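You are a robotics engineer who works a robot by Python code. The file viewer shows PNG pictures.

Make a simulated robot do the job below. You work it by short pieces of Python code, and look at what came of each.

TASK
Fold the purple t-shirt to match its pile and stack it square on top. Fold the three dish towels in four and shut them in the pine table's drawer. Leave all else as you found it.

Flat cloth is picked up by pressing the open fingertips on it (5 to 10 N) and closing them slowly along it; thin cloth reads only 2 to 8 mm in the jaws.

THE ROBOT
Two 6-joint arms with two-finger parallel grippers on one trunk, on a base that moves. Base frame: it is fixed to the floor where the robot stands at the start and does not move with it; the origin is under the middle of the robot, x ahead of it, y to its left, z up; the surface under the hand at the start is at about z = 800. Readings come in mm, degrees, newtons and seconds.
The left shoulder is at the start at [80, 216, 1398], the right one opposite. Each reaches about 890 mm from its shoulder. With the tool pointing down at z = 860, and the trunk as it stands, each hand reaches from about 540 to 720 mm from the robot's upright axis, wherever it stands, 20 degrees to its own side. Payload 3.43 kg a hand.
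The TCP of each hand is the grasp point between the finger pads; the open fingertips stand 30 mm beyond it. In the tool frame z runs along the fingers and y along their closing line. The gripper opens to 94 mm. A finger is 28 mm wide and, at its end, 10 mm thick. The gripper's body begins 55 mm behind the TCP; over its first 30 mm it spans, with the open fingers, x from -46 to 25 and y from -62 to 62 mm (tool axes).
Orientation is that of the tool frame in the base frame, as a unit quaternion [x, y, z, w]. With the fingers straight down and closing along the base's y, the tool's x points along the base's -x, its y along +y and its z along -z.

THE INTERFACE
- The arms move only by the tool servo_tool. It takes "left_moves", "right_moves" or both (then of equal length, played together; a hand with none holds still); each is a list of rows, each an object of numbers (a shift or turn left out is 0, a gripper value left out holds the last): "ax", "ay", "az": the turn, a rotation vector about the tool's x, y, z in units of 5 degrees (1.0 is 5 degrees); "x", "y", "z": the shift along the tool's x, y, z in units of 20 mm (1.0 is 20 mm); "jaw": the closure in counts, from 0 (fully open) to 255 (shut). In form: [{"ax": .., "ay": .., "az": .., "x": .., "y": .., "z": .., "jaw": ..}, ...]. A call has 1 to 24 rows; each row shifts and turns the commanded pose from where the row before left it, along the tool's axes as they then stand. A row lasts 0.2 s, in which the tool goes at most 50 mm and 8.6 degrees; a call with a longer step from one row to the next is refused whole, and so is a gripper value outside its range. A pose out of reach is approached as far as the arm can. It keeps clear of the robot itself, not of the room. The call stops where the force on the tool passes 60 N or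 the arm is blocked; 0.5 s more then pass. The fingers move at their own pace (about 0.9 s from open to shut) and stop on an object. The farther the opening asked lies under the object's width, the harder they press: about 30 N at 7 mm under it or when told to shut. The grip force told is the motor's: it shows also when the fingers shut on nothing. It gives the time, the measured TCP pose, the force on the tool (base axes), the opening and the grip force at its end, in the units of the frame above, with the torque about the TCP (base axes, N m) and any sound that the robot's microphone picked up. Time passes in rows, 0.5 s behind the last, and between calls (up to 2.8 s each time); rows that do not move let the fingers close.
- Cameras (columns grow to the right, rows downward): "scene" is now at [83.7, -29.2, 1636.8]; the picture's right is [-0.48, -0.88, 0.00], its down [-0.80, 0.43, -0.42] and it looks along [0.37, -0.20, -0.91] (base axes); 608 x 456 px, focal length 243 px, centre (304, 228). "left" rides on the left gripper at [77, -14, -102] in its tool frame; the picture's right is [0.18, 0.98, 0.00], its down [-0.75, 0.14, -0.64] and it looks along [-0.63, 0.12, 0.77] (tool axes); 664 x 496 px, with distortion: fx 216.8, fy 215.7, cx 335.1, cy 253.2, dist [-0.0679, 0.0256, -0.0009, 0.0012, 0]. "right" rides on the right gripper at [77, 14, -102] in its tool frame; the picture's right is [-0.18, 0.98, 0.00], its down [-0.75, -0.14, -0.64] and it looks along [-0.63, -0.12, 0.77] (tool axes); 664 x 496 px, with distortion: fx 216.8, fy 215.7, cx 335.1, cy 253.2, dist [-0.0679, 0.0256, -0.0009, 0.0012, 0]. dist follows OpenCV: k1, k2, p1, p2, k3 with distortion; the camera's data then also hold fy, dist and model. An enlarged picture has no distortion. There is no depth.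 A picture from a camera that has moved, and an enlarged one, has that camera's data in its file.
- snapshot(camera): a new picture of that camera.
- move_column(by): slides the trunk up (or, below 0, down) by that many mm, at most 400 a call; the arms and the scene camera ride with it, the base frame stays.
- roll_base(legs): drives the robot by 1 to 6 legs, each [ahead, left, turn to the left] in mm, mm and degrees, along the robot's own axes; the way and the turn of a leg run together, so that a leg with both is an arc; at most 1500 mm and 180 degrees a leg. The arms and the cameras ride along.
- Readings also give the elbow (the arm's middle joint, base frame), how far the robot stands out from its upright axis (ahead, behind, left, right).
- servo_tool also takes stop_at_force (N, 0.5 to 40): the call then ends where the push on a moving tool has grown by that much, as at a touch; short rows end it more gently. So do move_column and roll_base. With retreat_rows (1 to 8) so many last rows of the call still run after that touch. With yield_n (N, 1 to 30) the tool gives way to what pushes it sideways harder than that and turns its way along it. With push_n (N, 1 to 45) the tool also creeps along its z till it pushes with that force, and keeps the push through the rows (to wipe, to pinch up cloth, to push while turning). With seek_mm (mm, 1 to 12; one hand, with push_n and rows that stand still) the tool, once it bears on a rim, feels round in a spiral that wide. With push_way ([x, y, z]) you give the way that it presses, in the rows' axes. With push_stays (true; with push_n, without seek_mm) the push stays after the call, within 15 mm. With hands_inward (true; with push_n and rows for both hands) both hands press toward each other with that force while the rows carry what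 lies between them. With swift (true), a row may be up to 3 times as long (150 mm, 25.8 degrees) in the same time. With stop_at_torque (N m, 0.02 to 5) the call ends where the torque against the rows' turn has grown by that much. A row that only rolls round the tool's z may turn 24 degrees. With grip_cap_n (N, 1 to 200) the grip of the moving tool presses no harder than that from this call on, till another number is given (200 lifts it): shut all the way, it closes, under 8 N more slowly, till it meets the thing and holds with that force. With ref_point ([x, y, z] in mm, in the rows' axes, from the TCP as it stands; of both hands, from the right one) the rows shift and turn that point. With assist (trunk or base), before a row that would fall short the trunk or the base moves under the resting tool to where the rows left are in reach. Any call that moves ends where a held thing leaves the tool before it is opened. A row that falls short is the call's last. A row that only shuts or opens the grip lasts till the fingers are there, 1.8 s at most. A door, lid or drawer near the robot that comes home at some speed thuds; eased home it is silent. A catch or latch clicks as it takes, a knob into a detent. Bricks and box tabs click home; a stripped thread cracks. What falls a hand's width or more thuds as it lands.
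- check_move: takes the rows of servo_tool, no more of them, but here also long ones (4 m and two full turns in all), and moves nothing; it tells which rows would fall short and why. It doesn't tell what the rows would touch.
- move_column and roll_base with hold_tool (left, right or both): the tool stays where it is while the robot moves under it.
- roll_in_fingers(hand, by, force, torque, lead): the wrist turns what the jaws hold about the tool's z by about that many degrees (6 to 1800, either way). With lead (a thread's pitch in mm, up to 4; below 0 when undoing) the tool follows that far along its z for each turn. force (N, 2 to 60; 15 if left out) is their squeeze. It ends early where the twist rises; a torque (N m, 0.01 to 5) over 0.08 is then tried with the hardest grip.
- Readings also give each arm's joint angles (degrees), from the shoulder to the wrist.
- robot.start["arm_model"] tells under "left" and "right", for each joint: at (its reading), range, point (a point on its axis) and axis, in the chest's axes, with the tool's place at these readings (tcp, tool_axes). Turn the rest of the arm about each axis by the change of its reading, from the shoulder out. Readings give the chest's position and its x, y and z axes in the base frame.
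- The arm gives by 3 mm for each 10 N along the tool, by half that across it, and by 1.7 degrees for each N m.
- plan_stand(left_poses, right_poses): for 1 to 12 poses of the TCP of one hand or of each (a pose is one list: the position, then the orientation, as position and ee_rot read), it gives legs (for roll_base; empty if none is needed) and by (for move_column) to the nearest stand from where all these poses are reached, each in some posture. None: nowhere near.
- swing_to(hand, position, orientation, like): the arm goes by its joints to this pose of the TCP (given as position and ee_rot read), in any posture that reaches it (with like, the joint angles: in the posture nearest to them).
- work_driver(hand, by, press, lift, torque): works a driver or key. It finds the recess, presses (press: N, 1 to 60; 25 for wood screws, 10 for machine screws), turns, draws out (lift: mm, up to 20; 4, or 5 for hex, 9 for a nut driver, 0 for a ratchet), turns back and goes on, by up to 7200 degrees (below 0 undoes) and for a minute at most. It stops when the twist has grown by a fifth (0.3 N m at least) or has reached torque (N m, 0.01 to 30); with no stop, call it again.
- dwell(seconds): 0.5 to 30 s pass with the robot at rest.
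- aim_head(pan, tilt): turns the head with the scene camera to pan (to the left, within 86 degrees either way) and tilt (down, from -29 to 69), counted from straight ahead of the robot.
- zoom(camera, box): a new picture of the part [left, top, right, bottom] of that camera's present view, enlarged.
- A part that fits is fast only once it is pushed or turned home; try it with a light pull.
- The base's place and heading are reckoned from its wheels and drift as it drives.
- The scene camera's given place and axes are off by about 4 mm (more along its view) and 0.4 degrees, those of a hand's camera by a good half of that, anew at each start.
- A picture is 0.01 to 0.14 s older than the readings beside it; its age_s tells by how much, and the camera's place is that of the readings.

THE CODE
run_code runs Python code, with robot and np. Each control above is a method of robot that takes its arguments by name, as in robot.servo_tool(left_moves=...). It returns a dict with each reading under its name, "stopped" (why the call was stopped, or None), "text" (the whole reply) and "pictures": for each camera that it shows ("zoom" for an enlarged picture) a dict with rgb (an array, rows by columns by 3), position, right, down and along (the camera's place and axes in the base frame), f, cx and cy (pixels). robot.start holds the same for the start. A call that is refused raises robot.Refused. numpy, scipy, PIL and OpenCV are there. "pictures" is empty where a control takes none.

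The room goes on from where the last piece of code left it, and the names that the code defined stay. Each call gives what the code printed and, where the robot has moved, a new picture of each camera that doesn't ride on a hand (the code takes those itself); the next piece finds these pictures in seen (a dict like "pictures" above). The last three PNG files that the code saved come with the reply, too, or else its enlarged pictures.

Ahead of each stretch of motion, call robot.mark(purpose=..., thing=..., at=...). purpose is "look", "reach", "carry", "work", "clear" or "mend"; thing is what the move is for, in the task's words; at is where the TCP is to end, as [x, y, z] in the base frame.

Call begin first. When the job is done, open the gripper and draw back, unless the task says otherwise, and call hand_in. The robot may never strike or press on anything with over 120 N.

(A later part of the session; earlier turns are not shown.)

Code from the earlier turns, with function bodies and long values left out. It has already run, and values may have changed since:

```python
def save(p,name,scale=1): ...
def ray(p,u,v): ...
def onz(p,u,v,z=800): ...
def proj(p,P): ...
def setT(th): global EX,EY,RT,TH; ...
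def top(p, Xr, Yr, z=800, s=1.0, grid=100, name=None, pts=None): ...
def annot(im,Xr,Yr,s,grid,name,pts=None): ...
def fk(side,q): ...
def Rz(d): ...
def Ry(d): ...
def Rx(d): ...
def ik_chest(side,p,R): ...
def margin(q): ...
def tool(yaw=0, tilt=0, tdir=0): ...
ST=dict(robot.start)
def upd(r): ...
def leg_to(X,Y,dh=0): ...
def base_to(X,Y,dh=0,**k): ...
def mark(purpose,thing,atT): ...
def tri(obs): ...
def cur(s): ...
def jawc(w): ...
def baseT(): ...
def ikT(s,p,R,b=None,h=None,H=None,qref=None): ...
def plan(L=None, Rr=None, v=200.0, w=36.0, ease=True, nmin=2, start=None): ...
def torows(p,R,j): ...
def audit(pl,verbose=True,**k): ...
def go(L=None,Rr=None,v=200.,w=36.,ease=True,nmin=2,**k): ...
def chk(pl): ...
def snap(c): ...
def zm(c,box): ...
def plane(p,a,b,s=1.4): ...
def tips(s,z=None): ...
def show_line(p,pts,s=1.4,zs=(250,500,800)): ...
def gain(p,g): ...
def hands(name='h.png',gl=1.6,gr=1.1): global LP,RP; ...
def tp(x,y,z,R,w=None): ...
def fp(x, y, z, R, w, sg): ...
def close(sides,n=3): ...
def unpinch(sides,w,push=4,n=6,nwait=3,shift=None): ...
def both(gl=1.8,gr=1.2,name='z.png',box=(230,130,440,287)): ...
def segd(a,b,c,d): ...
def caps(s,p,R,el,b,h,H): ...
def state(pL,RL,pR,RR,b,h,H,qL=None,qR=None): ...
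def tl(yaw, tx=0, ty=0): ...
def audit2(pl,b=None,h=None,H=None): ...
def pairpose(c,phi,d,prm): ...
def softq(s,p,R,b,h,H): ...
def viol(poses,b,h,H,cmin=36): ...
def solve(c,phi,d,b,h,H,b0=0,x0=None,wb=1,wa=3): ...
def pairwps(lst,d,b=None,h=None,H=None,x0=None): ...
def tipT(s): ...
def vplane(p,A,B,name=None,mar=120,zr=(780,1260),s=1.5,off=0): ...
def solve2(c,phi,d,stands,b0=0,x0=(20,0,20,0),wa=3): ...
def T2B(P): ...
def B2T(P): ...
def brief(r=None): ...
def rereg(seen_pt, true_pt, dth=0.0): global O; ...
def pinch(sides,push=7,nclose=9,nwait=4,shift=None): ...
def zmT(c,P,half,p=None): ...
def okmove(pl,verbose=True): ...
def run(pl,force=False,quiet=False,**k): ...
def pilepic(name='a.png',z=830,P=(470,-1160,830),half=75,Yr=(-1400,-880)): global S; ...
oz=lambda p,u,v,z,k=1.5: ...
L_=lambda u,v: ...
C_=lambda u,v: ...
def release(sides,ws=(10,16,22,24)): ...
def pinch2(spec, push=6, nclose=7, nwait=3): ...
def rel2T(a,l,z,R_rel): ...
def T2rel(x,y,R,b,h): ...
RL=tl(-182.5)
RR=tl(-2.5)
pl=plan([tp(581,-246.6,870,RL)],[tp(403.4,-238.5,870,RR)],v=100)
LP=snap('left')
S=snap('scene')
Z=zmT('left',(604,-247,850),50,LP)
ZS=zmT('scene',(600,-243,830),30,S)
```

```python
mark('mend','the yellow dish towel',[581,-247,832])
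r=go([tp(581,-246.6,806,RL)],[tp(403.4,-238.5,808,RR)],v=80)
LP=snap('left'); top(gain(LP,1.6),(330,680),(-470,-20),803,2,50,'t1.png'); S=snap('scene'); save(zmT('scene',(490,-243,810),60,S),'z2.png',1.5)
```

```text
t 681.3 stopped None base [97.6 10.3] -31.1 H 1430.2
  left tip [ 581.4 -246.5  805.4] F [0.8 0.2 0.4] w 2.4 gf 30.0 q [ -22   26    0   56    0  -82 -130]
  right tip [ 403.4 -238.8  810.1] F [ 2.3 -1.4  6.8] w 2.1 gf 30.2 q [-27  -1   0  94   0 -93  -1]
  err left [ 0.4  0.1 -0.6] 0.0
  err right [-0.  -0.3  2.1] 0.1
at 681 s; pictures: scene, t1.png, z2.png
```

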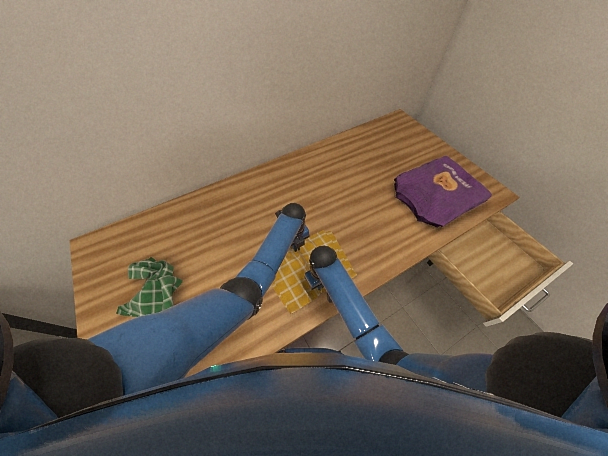

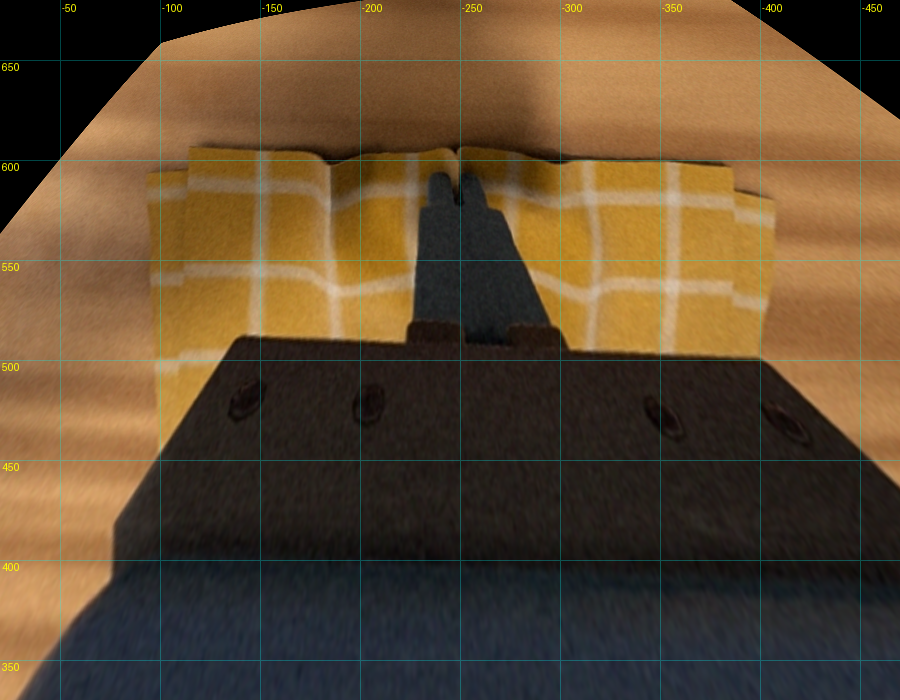

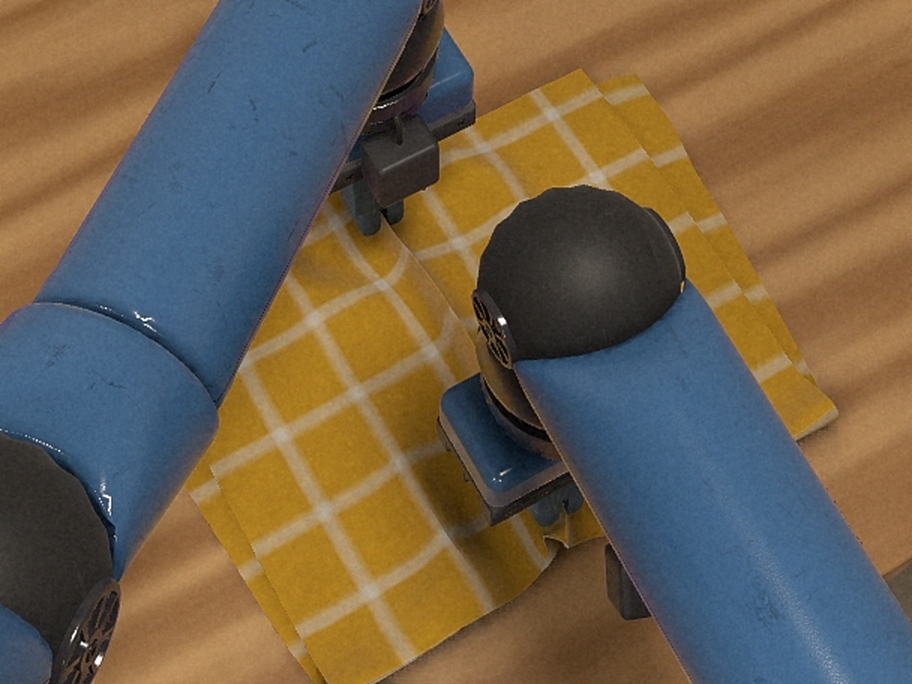

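```python
r=unpinch(['left'],58,push=4,n=5,nwait=2)
r=go([tp(576,-247,814,RL,75),tp(565,-247,815,RL,94),tp(563,-247,806,RL,94)],None,v=40,quiet=True)
LP=snap('left'); top(gain(LP,1.6),(330,680),(-470,-20),803,2,50,'t1.png')
```

```text
t 688.3 stopped None base [97.6 10.3] -31.1 H 1430.2
  left tip [ 581.4 -246.5  802.6] F [ 0.1 -1.3  4.3] w 57.0 gf 0.0 q [ -22   26    0   55    0  -81 -130]
  right tip [ 403.3 -238.9  809.9] F [ 1.9 -1.8  6.6] w 2.1 gf 29.9 q [-27  -1   0  93   0 -93  -1]
at 690 s; pictures: scene, t1.png
```

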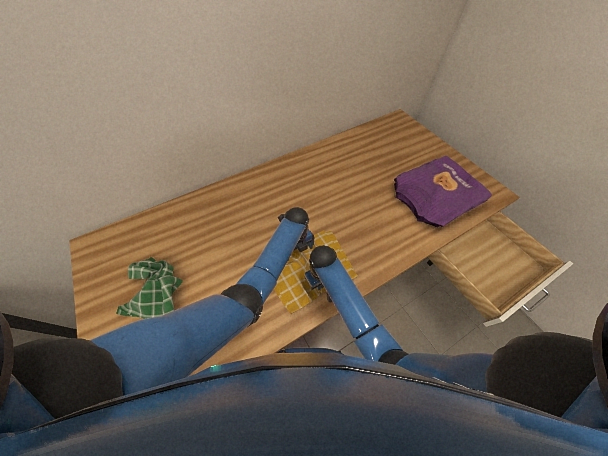

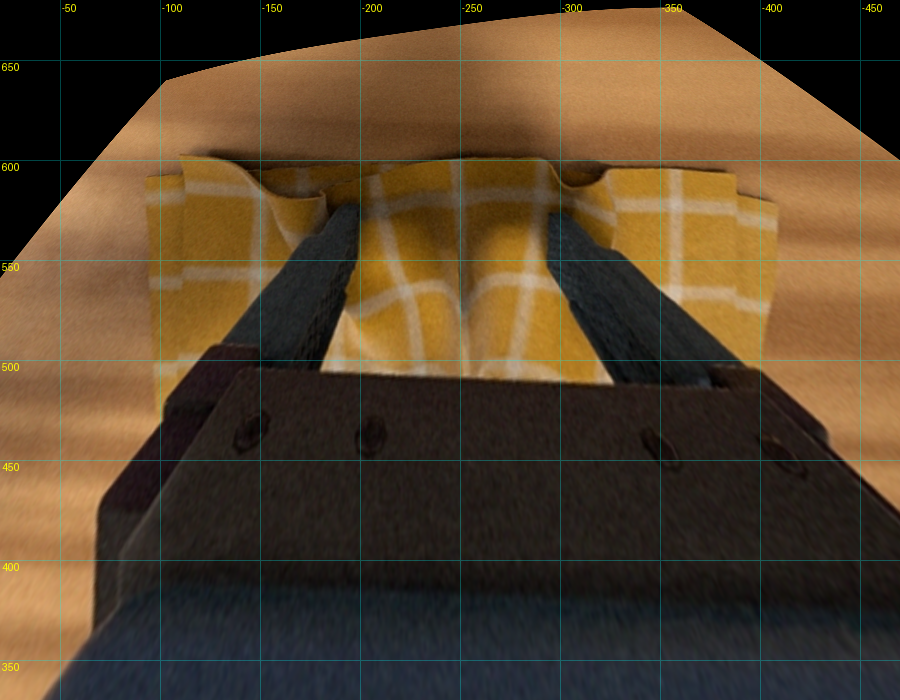

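```python
save(gain(zm('left',(170,100,520,362)),2.0),'z.png',1.5); S=snap('scene'); save(zmT('scene',(520,-243,810),45,S),'z2.png',1.5); brief()
```

```text
t 689.9 stopped None base [97.6 10.3] -31.1 H 1430.2
  left tip [ 562.6 -246.7  803.6] F [1.  1.1 0.7] w 93.4 gf 0.0 q [ -23   24    0   59    0  -83 -128]
  right tip [ 403.5 -239.1  809.8] F [ 1.1 -1.9  6.5] w 2.1 gf 30.1 q [-27  -1   0  94   0 -93  -1]
at 690 s; pictures: z.png, z2.png
```

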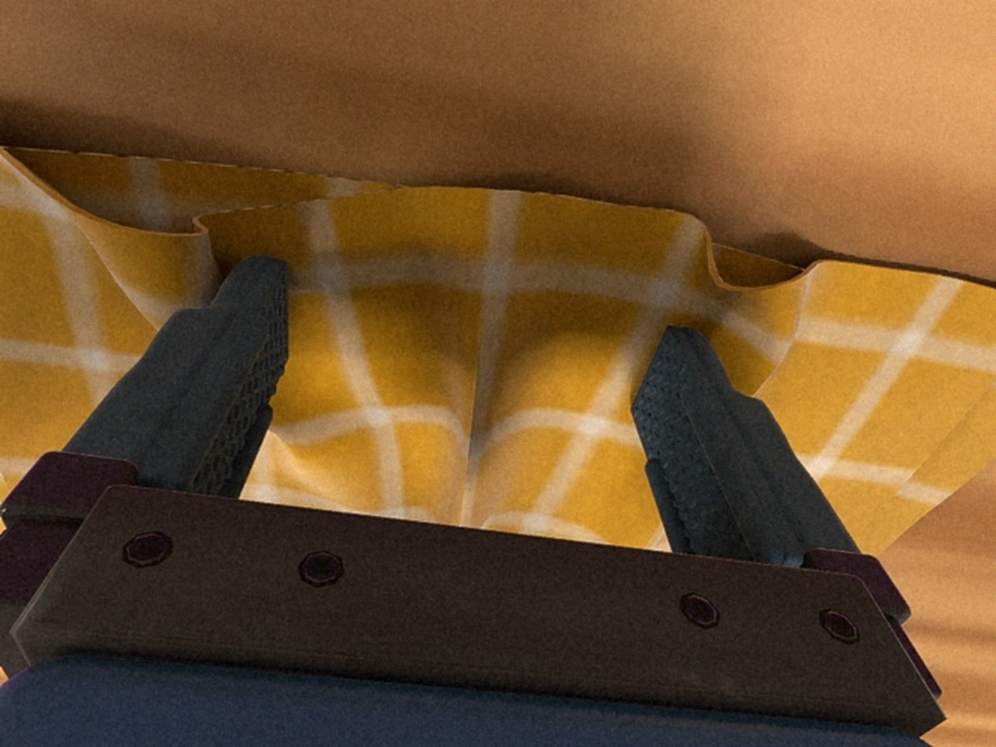

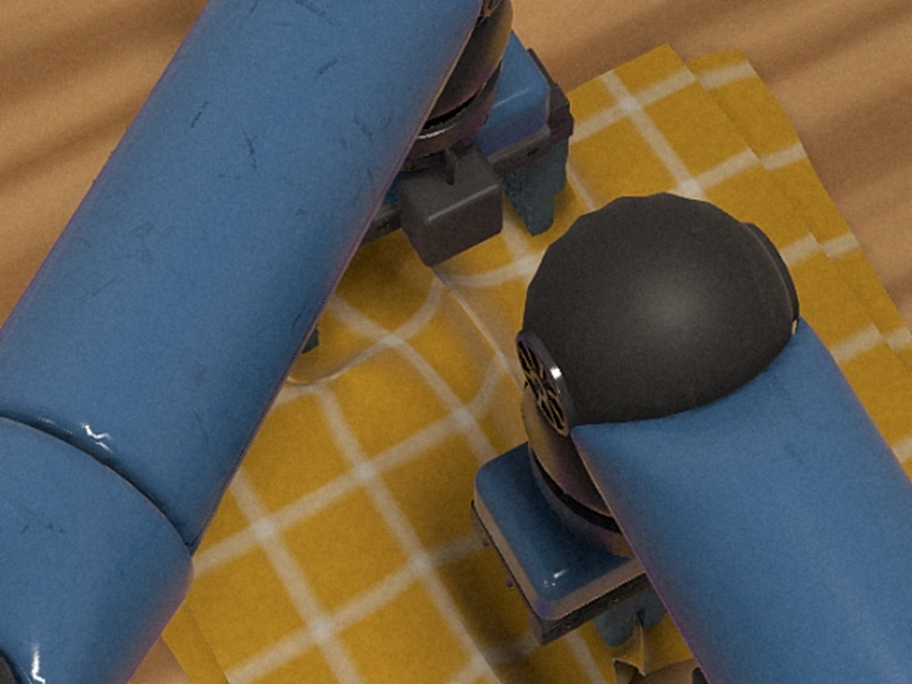

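```python
r=pinch(['left'],push=9,nclose=16,nwait=3)
LP=snap('left'); top(gain(LP,1.6),(330,680),(-470,-20),803,2,50,'t1.png'); save(gain(zm('left',(230,110,450,275)),2.0),'z.png',1.5)
```

```text
t 697.4 stopped None base [97.6 10.3] -31.1 H 1430.1
  left tip [ 562.8 -247.3  802.4] F [1.  2.  7.4] w 14.7 gf 27.7 q [ -23   24    0   59    0  -82 -128]
  right tip [ 403.3 -238.8  809.9] F [ 0.7 -2.5  5.7] w 2.1 gf 29.4 q [-27  -1   0  93   0 -93  -1]
at 697 s; pictures: scene, t1.png, z.png
```

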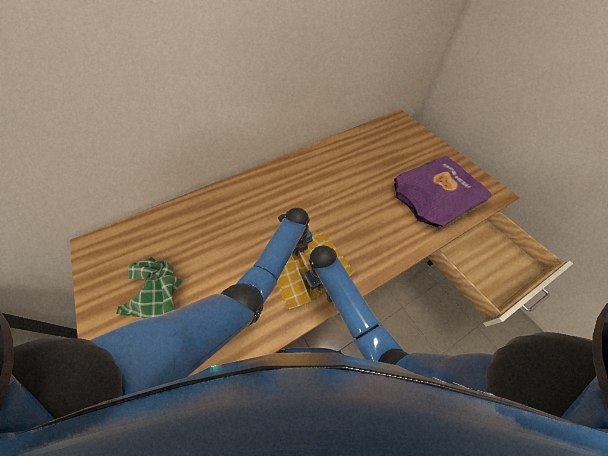

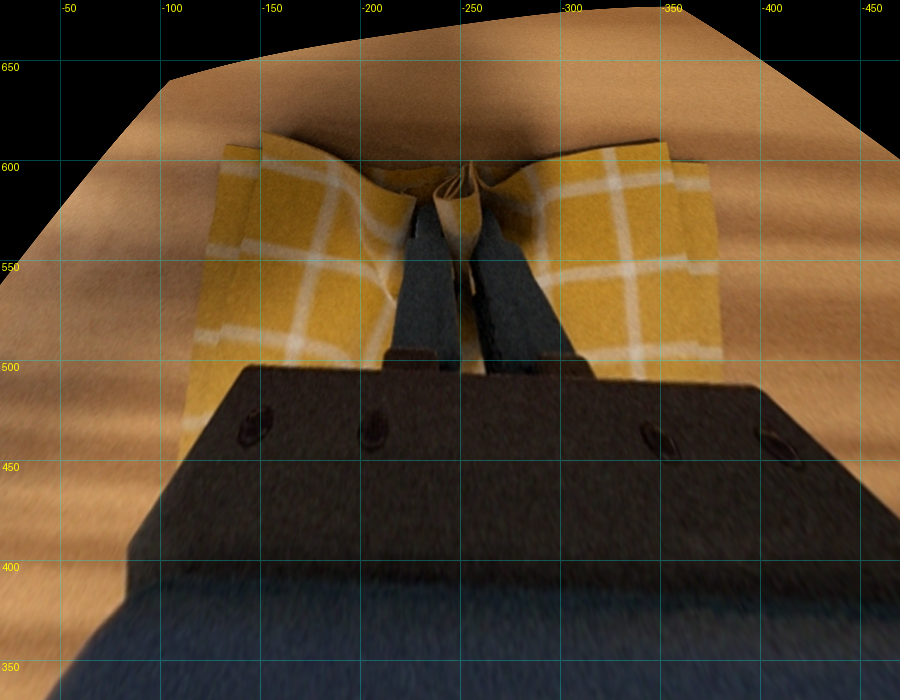

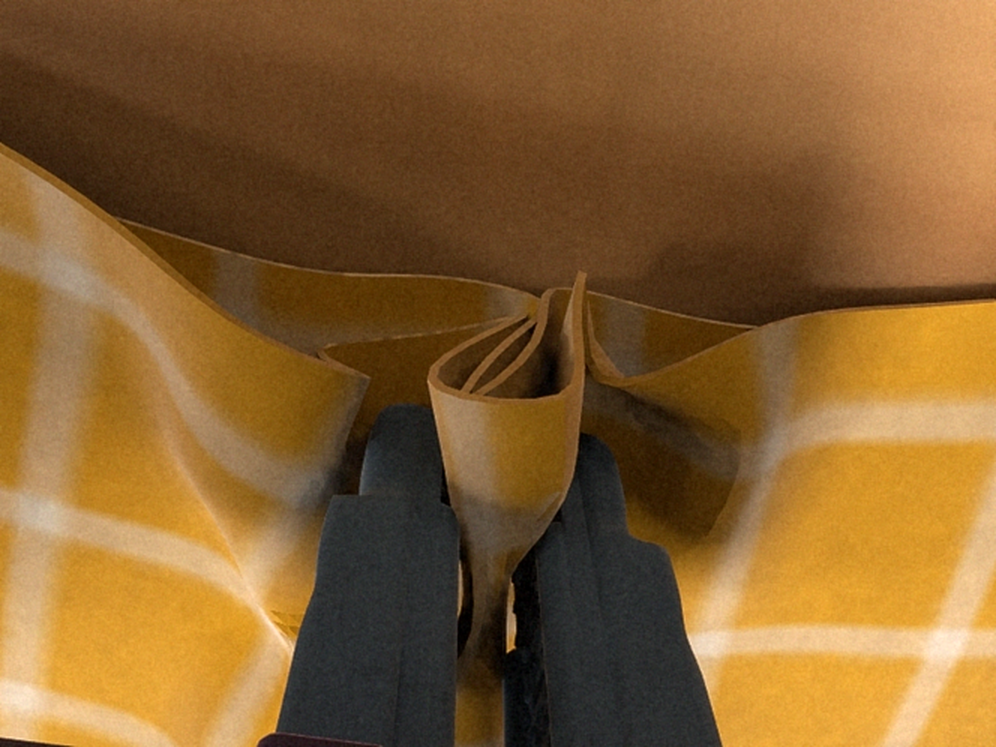

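```python
mark('work','the yellow dish towel',[403,-239,1005])
pl=plan([tp(565,-247,870,RL),tp(566,-247,960,tl(-182.5,3,0))],[tp(403,-239,885,tl(-2.5,4,0)),tp(403,-239,975,tl(-2.5,13,0))],v=120); audit(pl); audit2(pl)
r=run(pl)
LP=snap('left'); RP=snap('right'); S=snap('scene')
both(1.8,1.2,'z.png',(170,100,500,347)); save(zmT('scene',(490,-243,900),70,S),'z2.png',1.5)
```

```text
audit left rows 8 margin (np.float64(5.2), 8, array([ -24.,   23.,    0.,   88.,   -3., -110., -128.])) elbow z 1109 jump 5 end q [ -24.   23.    0.   88.   -3. -110. -128.]
 audit right rows 8 margin (np.float64(5.8), 8, array([ -27.,   -5.,    0.,  127.,    1., -109.,   -2.])) elbow z 1066 jump 5 end q [ -27.   -5.    0.  127.    1. -109.   -2.]
 clearance [35, 38, 42, 48, 52, 56, 54, 50, 48]
t 699.4 stopped None base [97.6 10.3] -31.1 H 1430.2
  left tip [ 566.2 -246.8  956.5] F [ 1.   1.3 -0.9] w 14.3 gf 26.9 q [ -24   23    0   88   -2 -109 -128]
  right tip [ 403.  -239.3  973.6] F [-1.3 -0.8 -1.4] w 2.1 gf 30.2 q [ -26   -4    0  126    2 -109   -2]
  err left [ 0.1  0.3 -3.5] 0.2
  err right [ 0.2 -0.5 -1.3] 0.5
at 700 s; pictures: scene, z.png, z2.png
```

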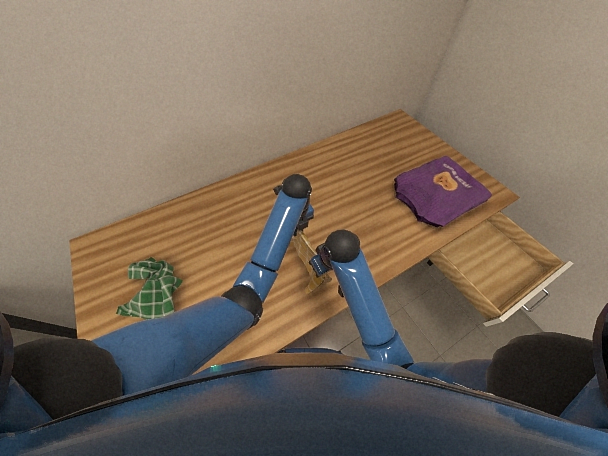

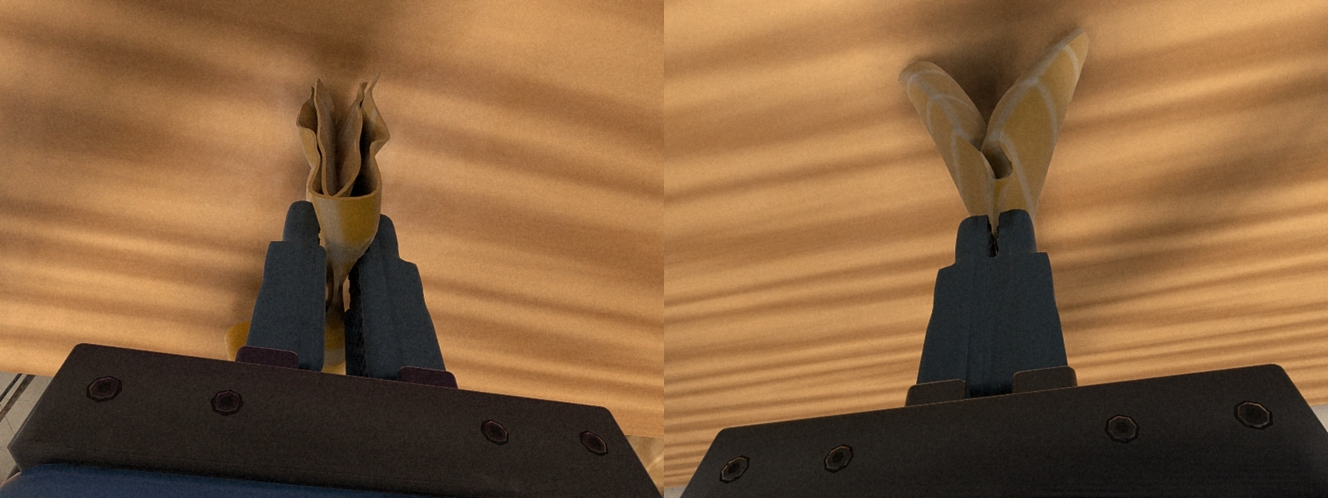

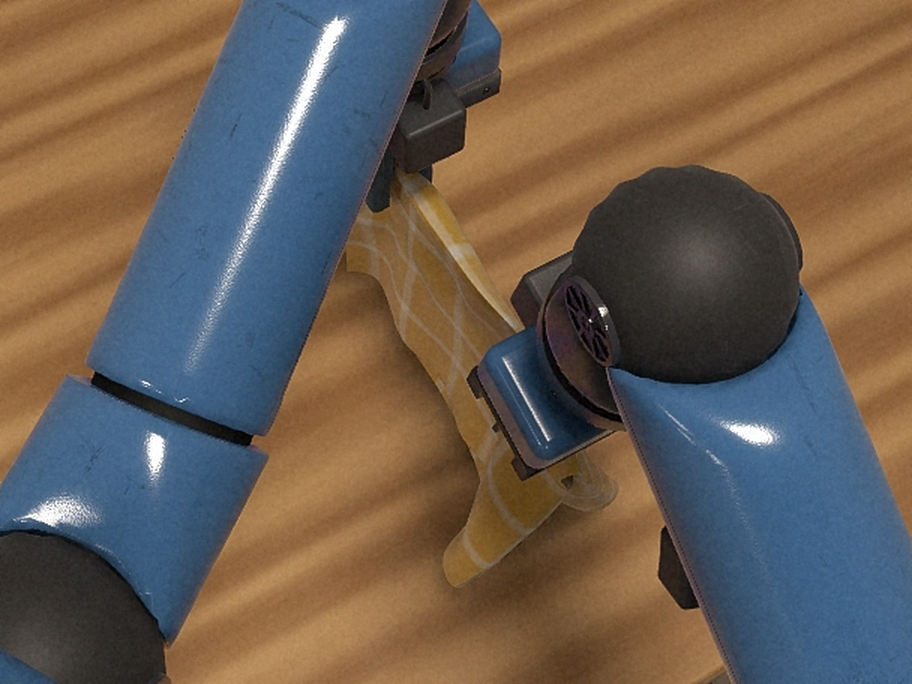

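```python
def pairwp(c,ang,sep,zL,zR,lean,inL=0,inR=0,w=None):
    # c: centre (T); ang: direction from right hand to left hand (deg, T); lean: fingers lean to the right of that direction; inL/inR: lean along it
    u=np.array([np.cos(np.radians(ang)),np.sin(np.radians(ang))]); f=np.array([u[1],-u[0]])
    tL_=f*lean+u*inL; tR_=f*lean+u*inR
    pl_=np.array(c)+u*sep/2; pr_=np.array(c)-u*sep/2
    return tp(pl_[0],pl_[1],zL,tl(ang-180,*tL_),w),tp(pr_[0],pr_[1],zR,tl(ang,*tR_),w)
b,h=baseT(); c0=(tipT('left')[:2]+tipT('right')[:2])/2; c1=b+(Rz(h)@np.array([490,0,0.]))[:2]
W=[]
for f in (0.25,0.5,0.75,1):
    W.append(pairwp(c0+(c1-c0)*f,-2.5+(h+90+2.5)*f,164,960,975,22*f,3*(1-f)-2*f,13*(1-f)+2*f))
pl=plan([w[0] for w in W],[w[1] for w in W],v=150,w=30); audit(pl); audit2(pl); print(okmove(pl))
for X,z,ln in ((240,975,22),(240,845,22),(150,800,22),(60,705,18),(110,705,28)):
    l,r_=pairwp((X,-951),90,164,z-10,z,ln,-2,2)
    print(X,z,state(l[0],l[1],r_[0],r_[1],np.array([-320,-951.]),0,1430))
```

```text
audit left rows 12 margin (np.float64(5.8), 0, array([ -24.,   23.,    0.,   88.,   -3., -109., -128.])) elbow z 1069 jump 6 end q [-21.   1.   0. 115.  -6. -95. -70.]
 audit right rows 12 margin (np.float64(4.3), 3, array([ -25.,   -2.,    0.,  124.,   -2., -111.,  -18.])) elbow z 1066 jump 7 end q [-21.   2.   0. 117.  -6. -98. -71.]
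 clearance [48, 54, 65, 75, 84, 83, 82, 81, 80, 79, 78, 77, 76]
True
240 975 (np.float64(21.7), np.float64(20.0), 76, array([-18.,  11.,   0., 103.,  -5., -93., -73.]), array([-18.,  12.,   0., 105.,  -5., -95., -74.]))
240 845 (np.float64(44.4), np.float64(42.6), 76, array([-18.,   9.,   0.,  83.,  -5., -71., -71.]), array([-18.,   9.,   0.,  85.,  -5., -72., -72.]))
150 800 (np.float64(49.9), np.float64(48.1), 76, array([-23.,  -4.,   0.,  90.,  -7., -65., -66.]), array([-23.,  -4.,   0.,  92.,  -7., -67., -66.]))
60 705 (np.float64(56.5), np.float64(55.7), 76, array([-29., -10.,   0.,  79.,  -9., -53., -57.]), array([-29., -10.,   0.,  81.,  -8., -54., -57.]))
110 705 (np.float64(52.3), np.float64(55.2), 75, array([-28.,  -6.,   0.,  72., -17., -41., -52.]), array([-28.,  -7.,   0.,  75., -16., -43., -53.]))
at 700 s; pictures: scene
```

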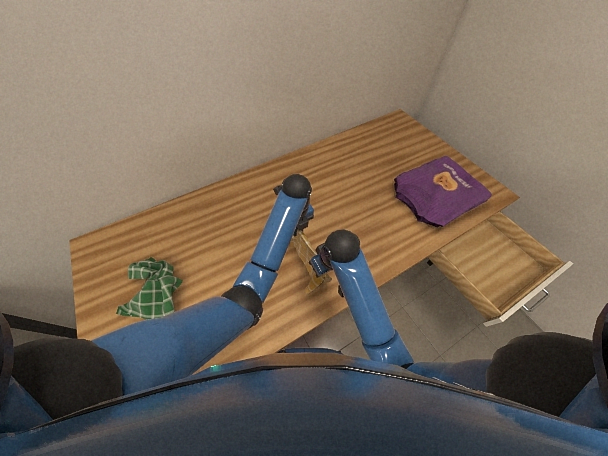

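```python
def base_path(pts,**k):
    b,h=baseT(); legs=[]
    for X,Y,dh in pts:
        turn=dh-h; d=(Rz(-h)@np.r_[np.array([X,Y])-b,0])[:2]; a=np.radians(turn)
        if abs(a)>1e-4:
            A=np.array([[np.sin(a),-(1-np.cos(a))],[1-np.cos(a),np.sin(a)]])/a; d=np.linalg.solve(A,d)
        legs.append([float(d[0]),float(d[1]),float(turn)]); b=np.array([X,Y],float); h=dh
    return upd(robot.roll_base(legs=legs,**k))
mark('carry','the yellow dish towel',[170,-1033,1000])
r=run(pl,quiet=True)
r=base_path([(-320,-420,0),(-320,-945,0)]); brief(r)
S=snap('scene'); save(zmT('scene',(170,-945,850),130,S),'z2.png',1.5)
both(1.8,1.2,'z.png',(120,60,540,374))
```

```text
t 710.4 stopped None base [-338.3 -934.7] -1.9 H 1430.2
  left tip [ 153.3 -865.9  959.9] F [ 0.1 -1.4 -0.8] w 7.0 gf 25.1 q [-21   2   0 115  -6 -96 -71]
  right tip [  148.3 -1029.6   974.6] F [-0.  -0.8  1.2] w 2.1 gf 30.2 q [-22   2   0 117  -6 -98 -70]
at 711 s; pictures: scene, z2.png, z.png
```

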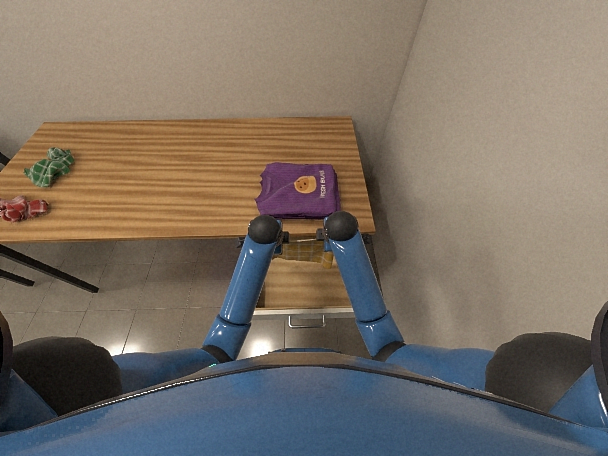

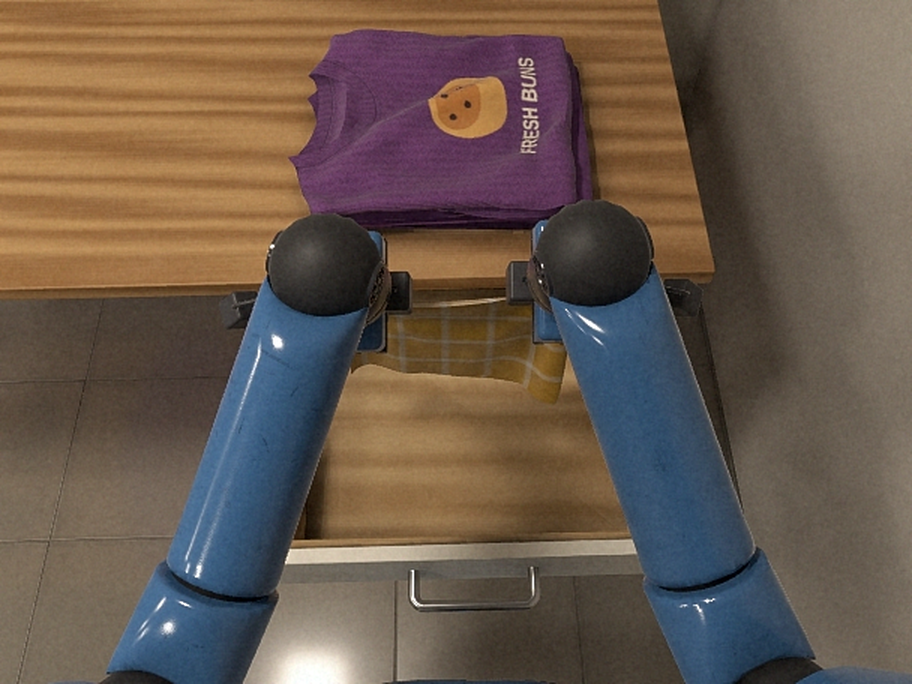

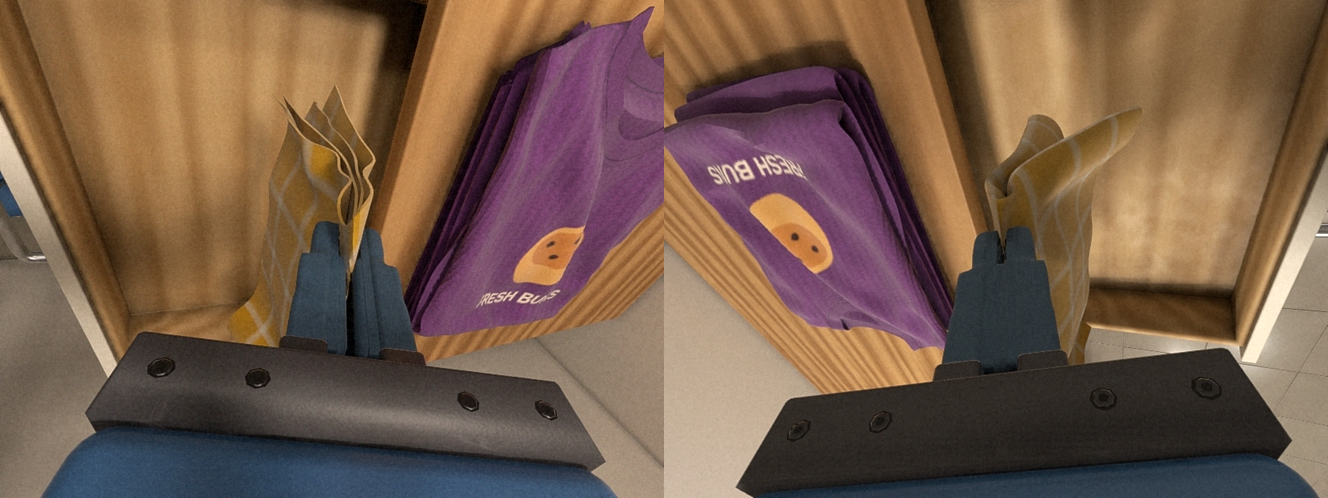

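```python
Zs=zmT('scene',(170,-945,850),130,S)
print(oz(Zs,5,289,800),oz(Zs,200,285,800),oz(Zs,713,271,800))
print(oz(Zs,415,603,720),oz(Zs,535,602,720))
LP=snap('left'); RP=snap('right'); save(gain(LP,1.8),'l.png',1.5); save(gain(RP,1.3),'r.png',1.5)
ZT=zmT('scene',(150,-960,860),50,S); save(gain(ZT,1.5),'z.png',1.5)
```

```text
[ 283. -409.  800.] [ 282. -640.  800.] [  282. -1253.   800.]
[ -69. -891.  720.] [  -72. -1017.   720.]
at 711 s; pictures: l.png, r.png, z.png
```

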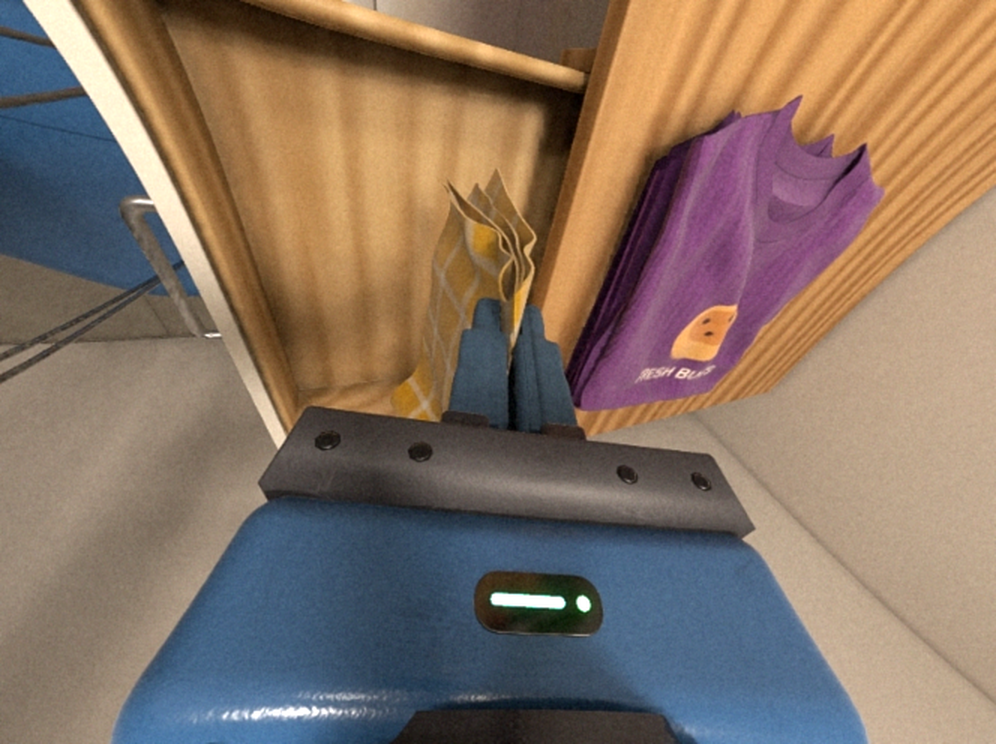

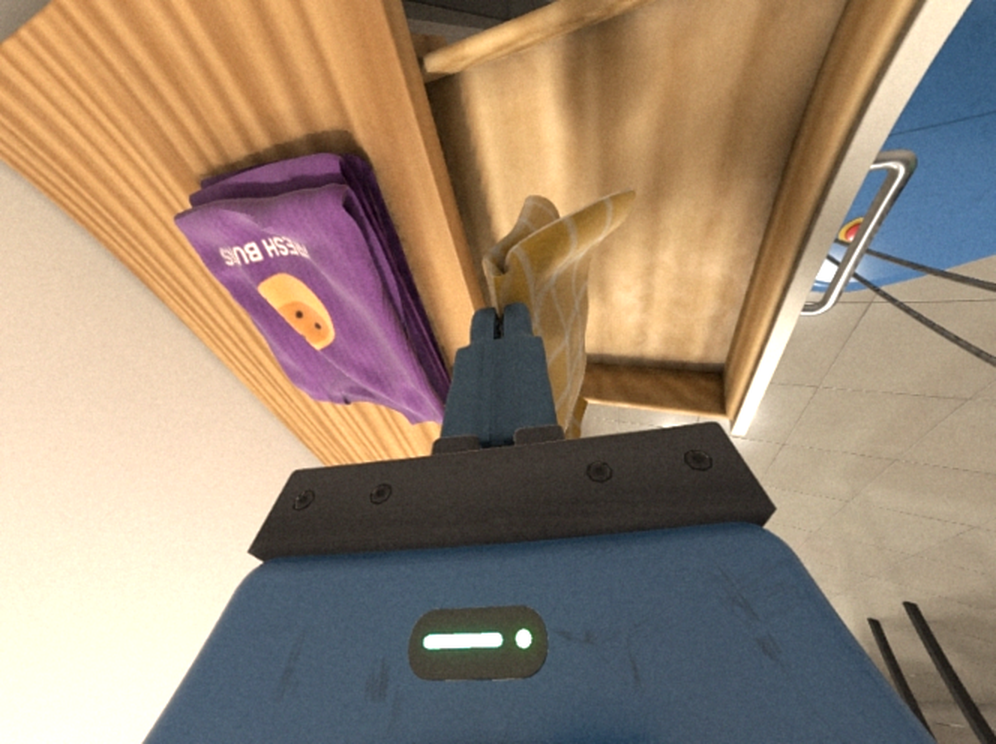

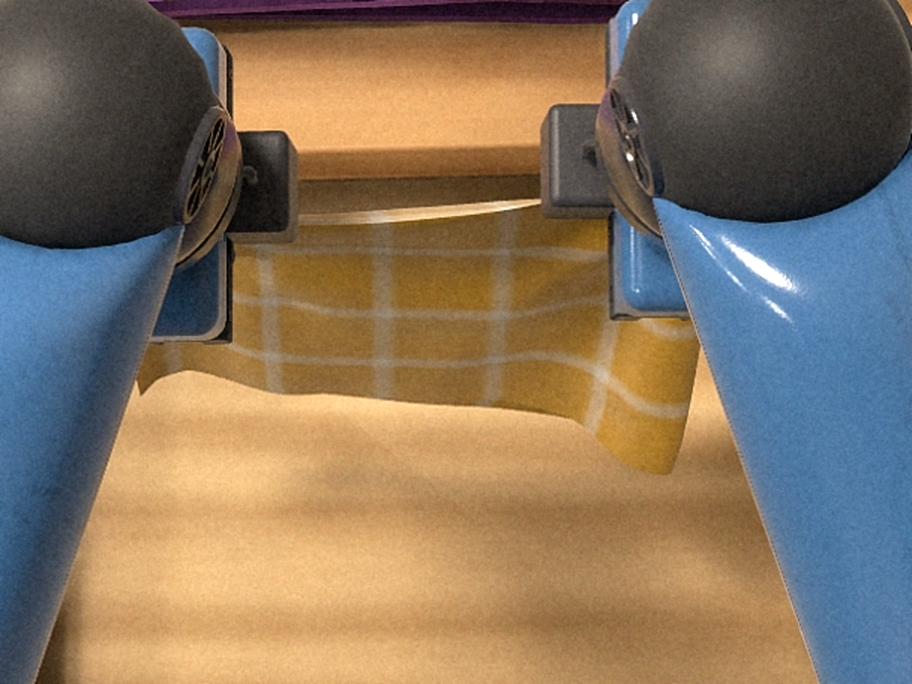

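```python
k=1.5
print('near right corner',tri([(ZT,671/k,473/k),(RP,635/k,192/k)]))
print('near left corner',tri([(ZT,142/k,394/k),(LP,447/k,182/k)]))
print('floor corner front right',tri([(LP,300/k,392/k),(RP,905/k,-60/k)]) if 0 else '')
for z in (680,690,700): print(z,oz(RP,724,370,z),oz(RP,590,360,z),oz(LP,300,392,z),oz(LP,170,10,z), oz(RP,830,20,z))
for z in (760,770): print(z,oz(RP,726,412,z),oz(RP,590,398,z),oz(RP,735,430,z),oz(RP,745,435,z))
for z in (820,830,840): print(z,oz(RP,535,197,z),oz(LP,497,170,z),oz(ZT,380,399,z))
```

```text
near right corner (array([  102.1, -1045.2,   839.3]), [1.0, 1.0])
near left corner (array([ 153.2, -830.9,  829. ]), [4.3, 4.3])
floor corner front right 
680 [ -14. -764.  680.] [ 173. -766.  680.] [  -11. -1153.   680.] [  -1. -780.  680.] [  -11. -1099.   680.]
690 [ -11. -773.  690.] [ 171. -775.  690.] [   -8. -1143.   690.] [   1. -780.  690.] [   -9. -1099.   690.]
700 [  -9. -781.  700.] [ 169. -783.  700.] [   -6. -1134.   700.] [   4. -780.  700.] [   -7. -1100.   700.]
760 [ -10. -763.  760.] [ 159. -762.  760.] [ -27. -732.  760.] [ -40. -724.  760.]
770 [  -7. -774.  770.] [ 156. -772.  770.] [ -23. -743.  770.] [ -36. -736.  770.]
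820 [  177. -1047.   820.] [ 196. -824.  820.] [ 148. -928.  820.]
830 [  173. -1049.   830.] [ 192. -823.  830.] [ 143. -928.  830.]
840 [  170. -1051.   840.] [ 188. -821.  840.] [ 139. -928.  840.]
at 711 s; pictures: none, as the robot has not moved
```

```python
def laywp(X,z,f,lean,Yc,sep=164,off=15,w=None,inl=2):
    # right tip at (X,z); the left tip sits 'off' lower on the cloth; f: 0 hanging .. 1 lying
    a=np.radians(90*f)
    return tp(X+off*np.sin(a),Yc+sep/2,z-off*np.cos(a),tl(-90,lean,-inl),w),tp(X,Yc-sep/2,z,tl(90,lean,inl),w)
Yc=-960
path=[(200,905,0,22),(240,845,0,22),(236,828,0,22),(205,817,.15,24),(165,794,.4,26),(130,760,.65,26),(104,722,.85,24),(92,700,1,22)]
W=[laywp(X,z,f,ln,Yc) for X,z,f,ln in path]
W[-1]=(tp(107,Yc+82,700,tl(-90,22,-2)),W[-1][1])
pl=plan([w[0] for w in W],[w[1] for w in W],v=110); audit(pl); audit2(pl)
mark('carry','the yellow dish towel',W[-1][1][0])
r=run(pl)
S=snap('scene'); save(gain(zmT('scene',(150,-955,700),70,S),1.3),'z2.png',1.5); hands('h.png',1.8,1.3)
```

```text
audit left rows 19 margin (np.float64(19.3), 0, array([-21.,   1.,   0., 115.,  -6., -96., -71.])) elbow z 1067 jump 6 end q [-27.  -2.   0.  71. -11. -49. -55.]
 audit right rows 19 margin (np.float64(17.0), 0, array([-22.,   2.,   0., 117.,  -6., -98., -70.])) elbow z 1066 jump 6 end q [-23.  -5.   0.  74.  -8. -48. -65.]
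 clearance [76, 76, 76, 76, 76, 76, 76, 76, 76, 76, 76, 76, 76, 76, 76, 76, 76, 76, 76, 76]
t 715.5 stopped None base [-338.2 -934.1] -1.9 H 1430.2
  left tip [ 107.  -877.3  700.1] F [ 1.3 -1.4  0.8] w 7.0 gf 24.4 q [-27  -2   0  70 -12 -49 -55]
  right tip [   91.9 -1040.4   700.2] F [0.7 0.7 1.3] w 2.1 gf 30.4 q [-22  -5   0  74  -7 -48 -66]
  err left [-0.1  0.6  0.1] 0.2
  err right [-0.1  1.5  0.2] 0.3
at 716 s; pictures: scene, z2.png, h.png
```

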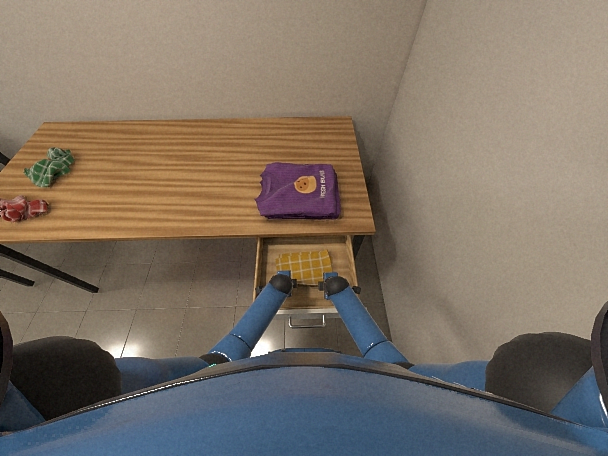

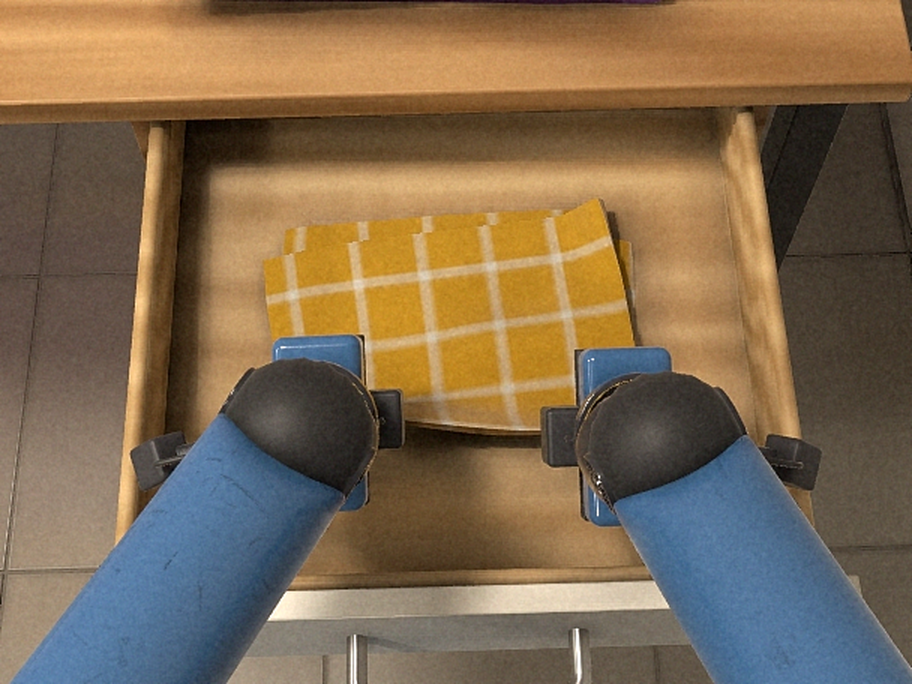

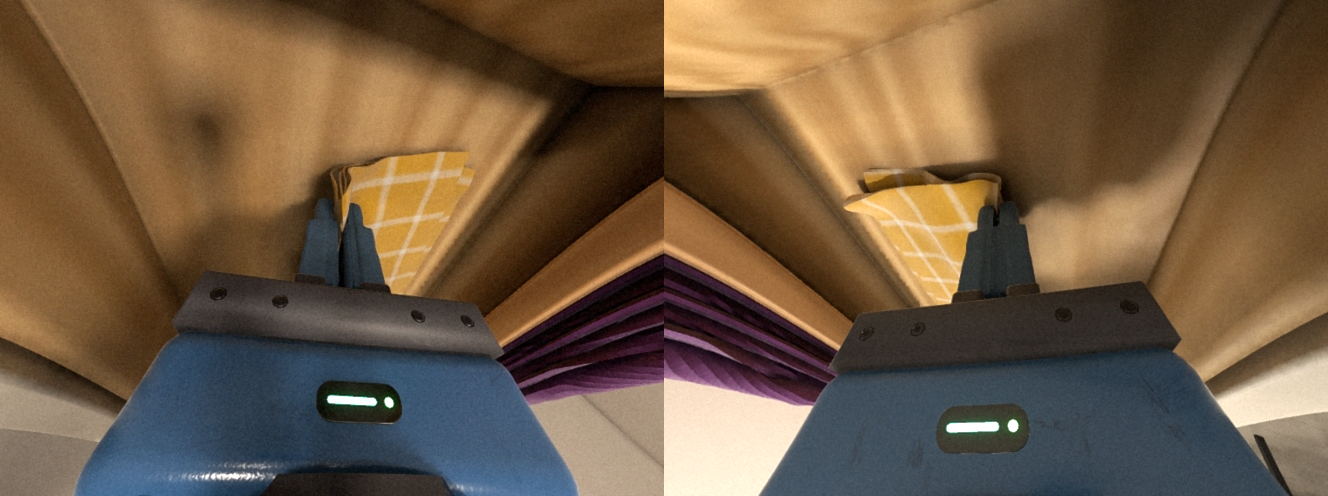

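```python
tL=tipT('left'); tR=tipT('right'); RLc=cur('left')[1]; RRc=cur('right')[1]
mark('clear','the yellow dish towel',[60,-1040,930])
release(['left','right'],(14,22,28))
L=[tp(*(tL+[-14,0,28]),tl(-90,20,-2),30),tp(*(tL+[-28,3,75]),tl(-90,18,0),34),tp(70,-830,900,tl(-90,15,0),45)]
Rr=[tp(*(tR+[-14,0,28]),tl(90,20,2),30),tp(*(tR+[-28,-3,75]),tl(90,18,0),34),tp(60,-1085,900,tl(90,15,0),45)]
r=go(L,Rr,v=150)
S=snap('scene'); save(gain(zmT('scene',(150,-955,700),60,S),1.3),'z2.png',1.5); both(1.8,1.3,'z.png',(180,90,480,314))
```

```text
t 723.9 stopped None base [-338.2 -934.1] -1.9 H 1430.2
  left tip [  70.  -829.3  899.3] F [ 0.2  0.1 -0.3] w 44.1 gf 0.2 q [-21 -11   0 118  -6 -93 -68]
  right tip [   59.7 -1085.5   900.1] F [ 0.4 -0.4 -0.7] w 44.1 gf 0.0 q [-16 -12   0 120  -4 -92 -77]
  err left [ 0.   0.8 -0.7] 0.3
  err right [-0.4 -0.6  0. ] 0.3
at 724 s; pictures: scene, z2.png, z.png
```

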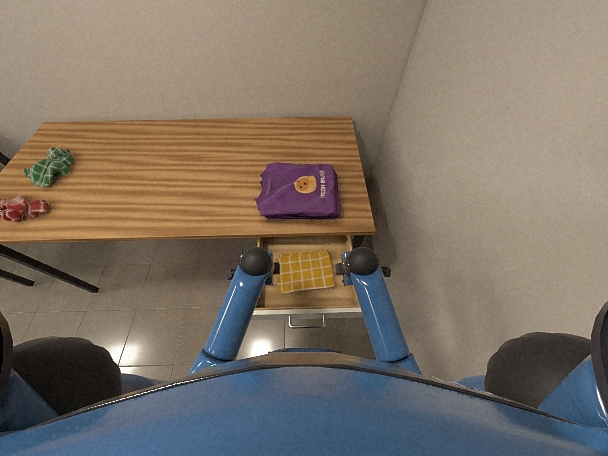

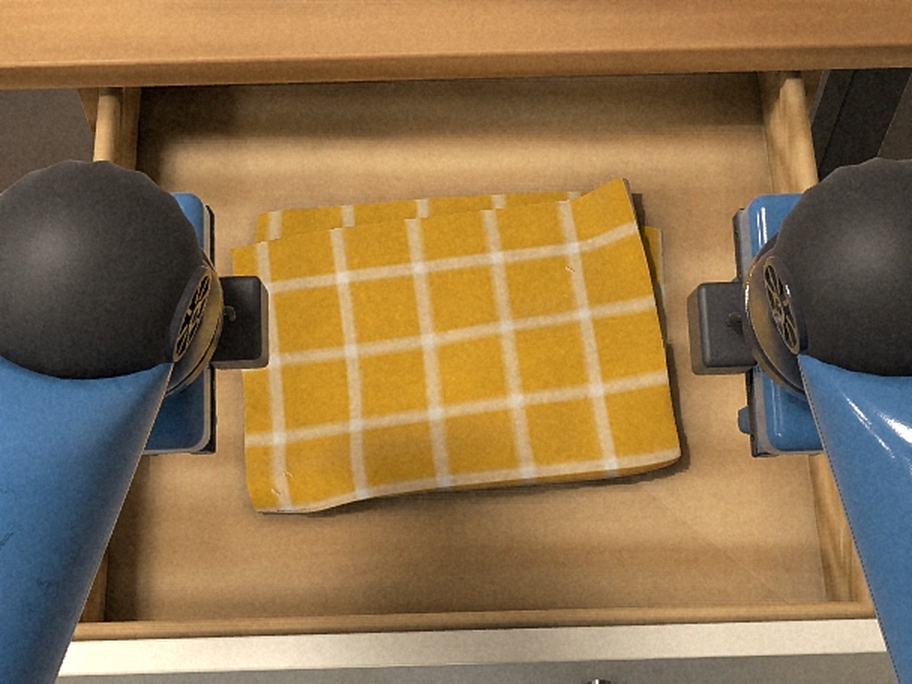

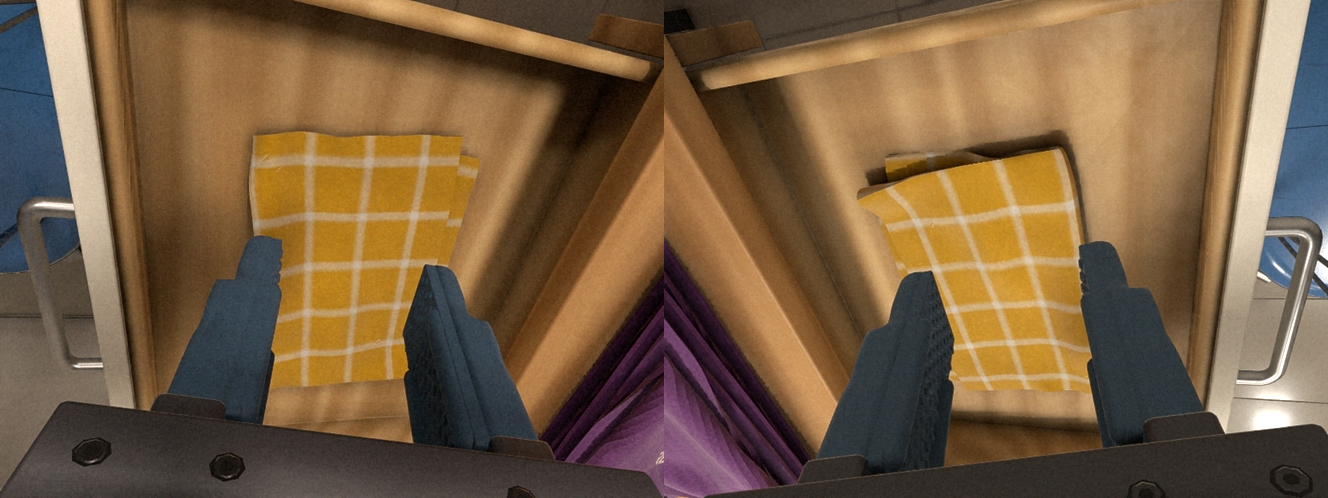

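```python
print(ST['stands out'], ST['left_elbow'] if 'left_elbow' in ST else [k for k in ST if 'elbow' in k]); print(robot.start.get('stands out'))
save(gain(zmT('scene',(600,330,810),48,S),1.2),'z.png',2)
save(gain(snap('left'),1.7),'l.png',1.5)
```

```text
[440.0, 380.0, 380.0, 360.0] [-589.0, -531.0, 1067.0]
[510.0, 330.0, 310.0, 480.0]
at 724 s; pictures: z.png, l.png
```

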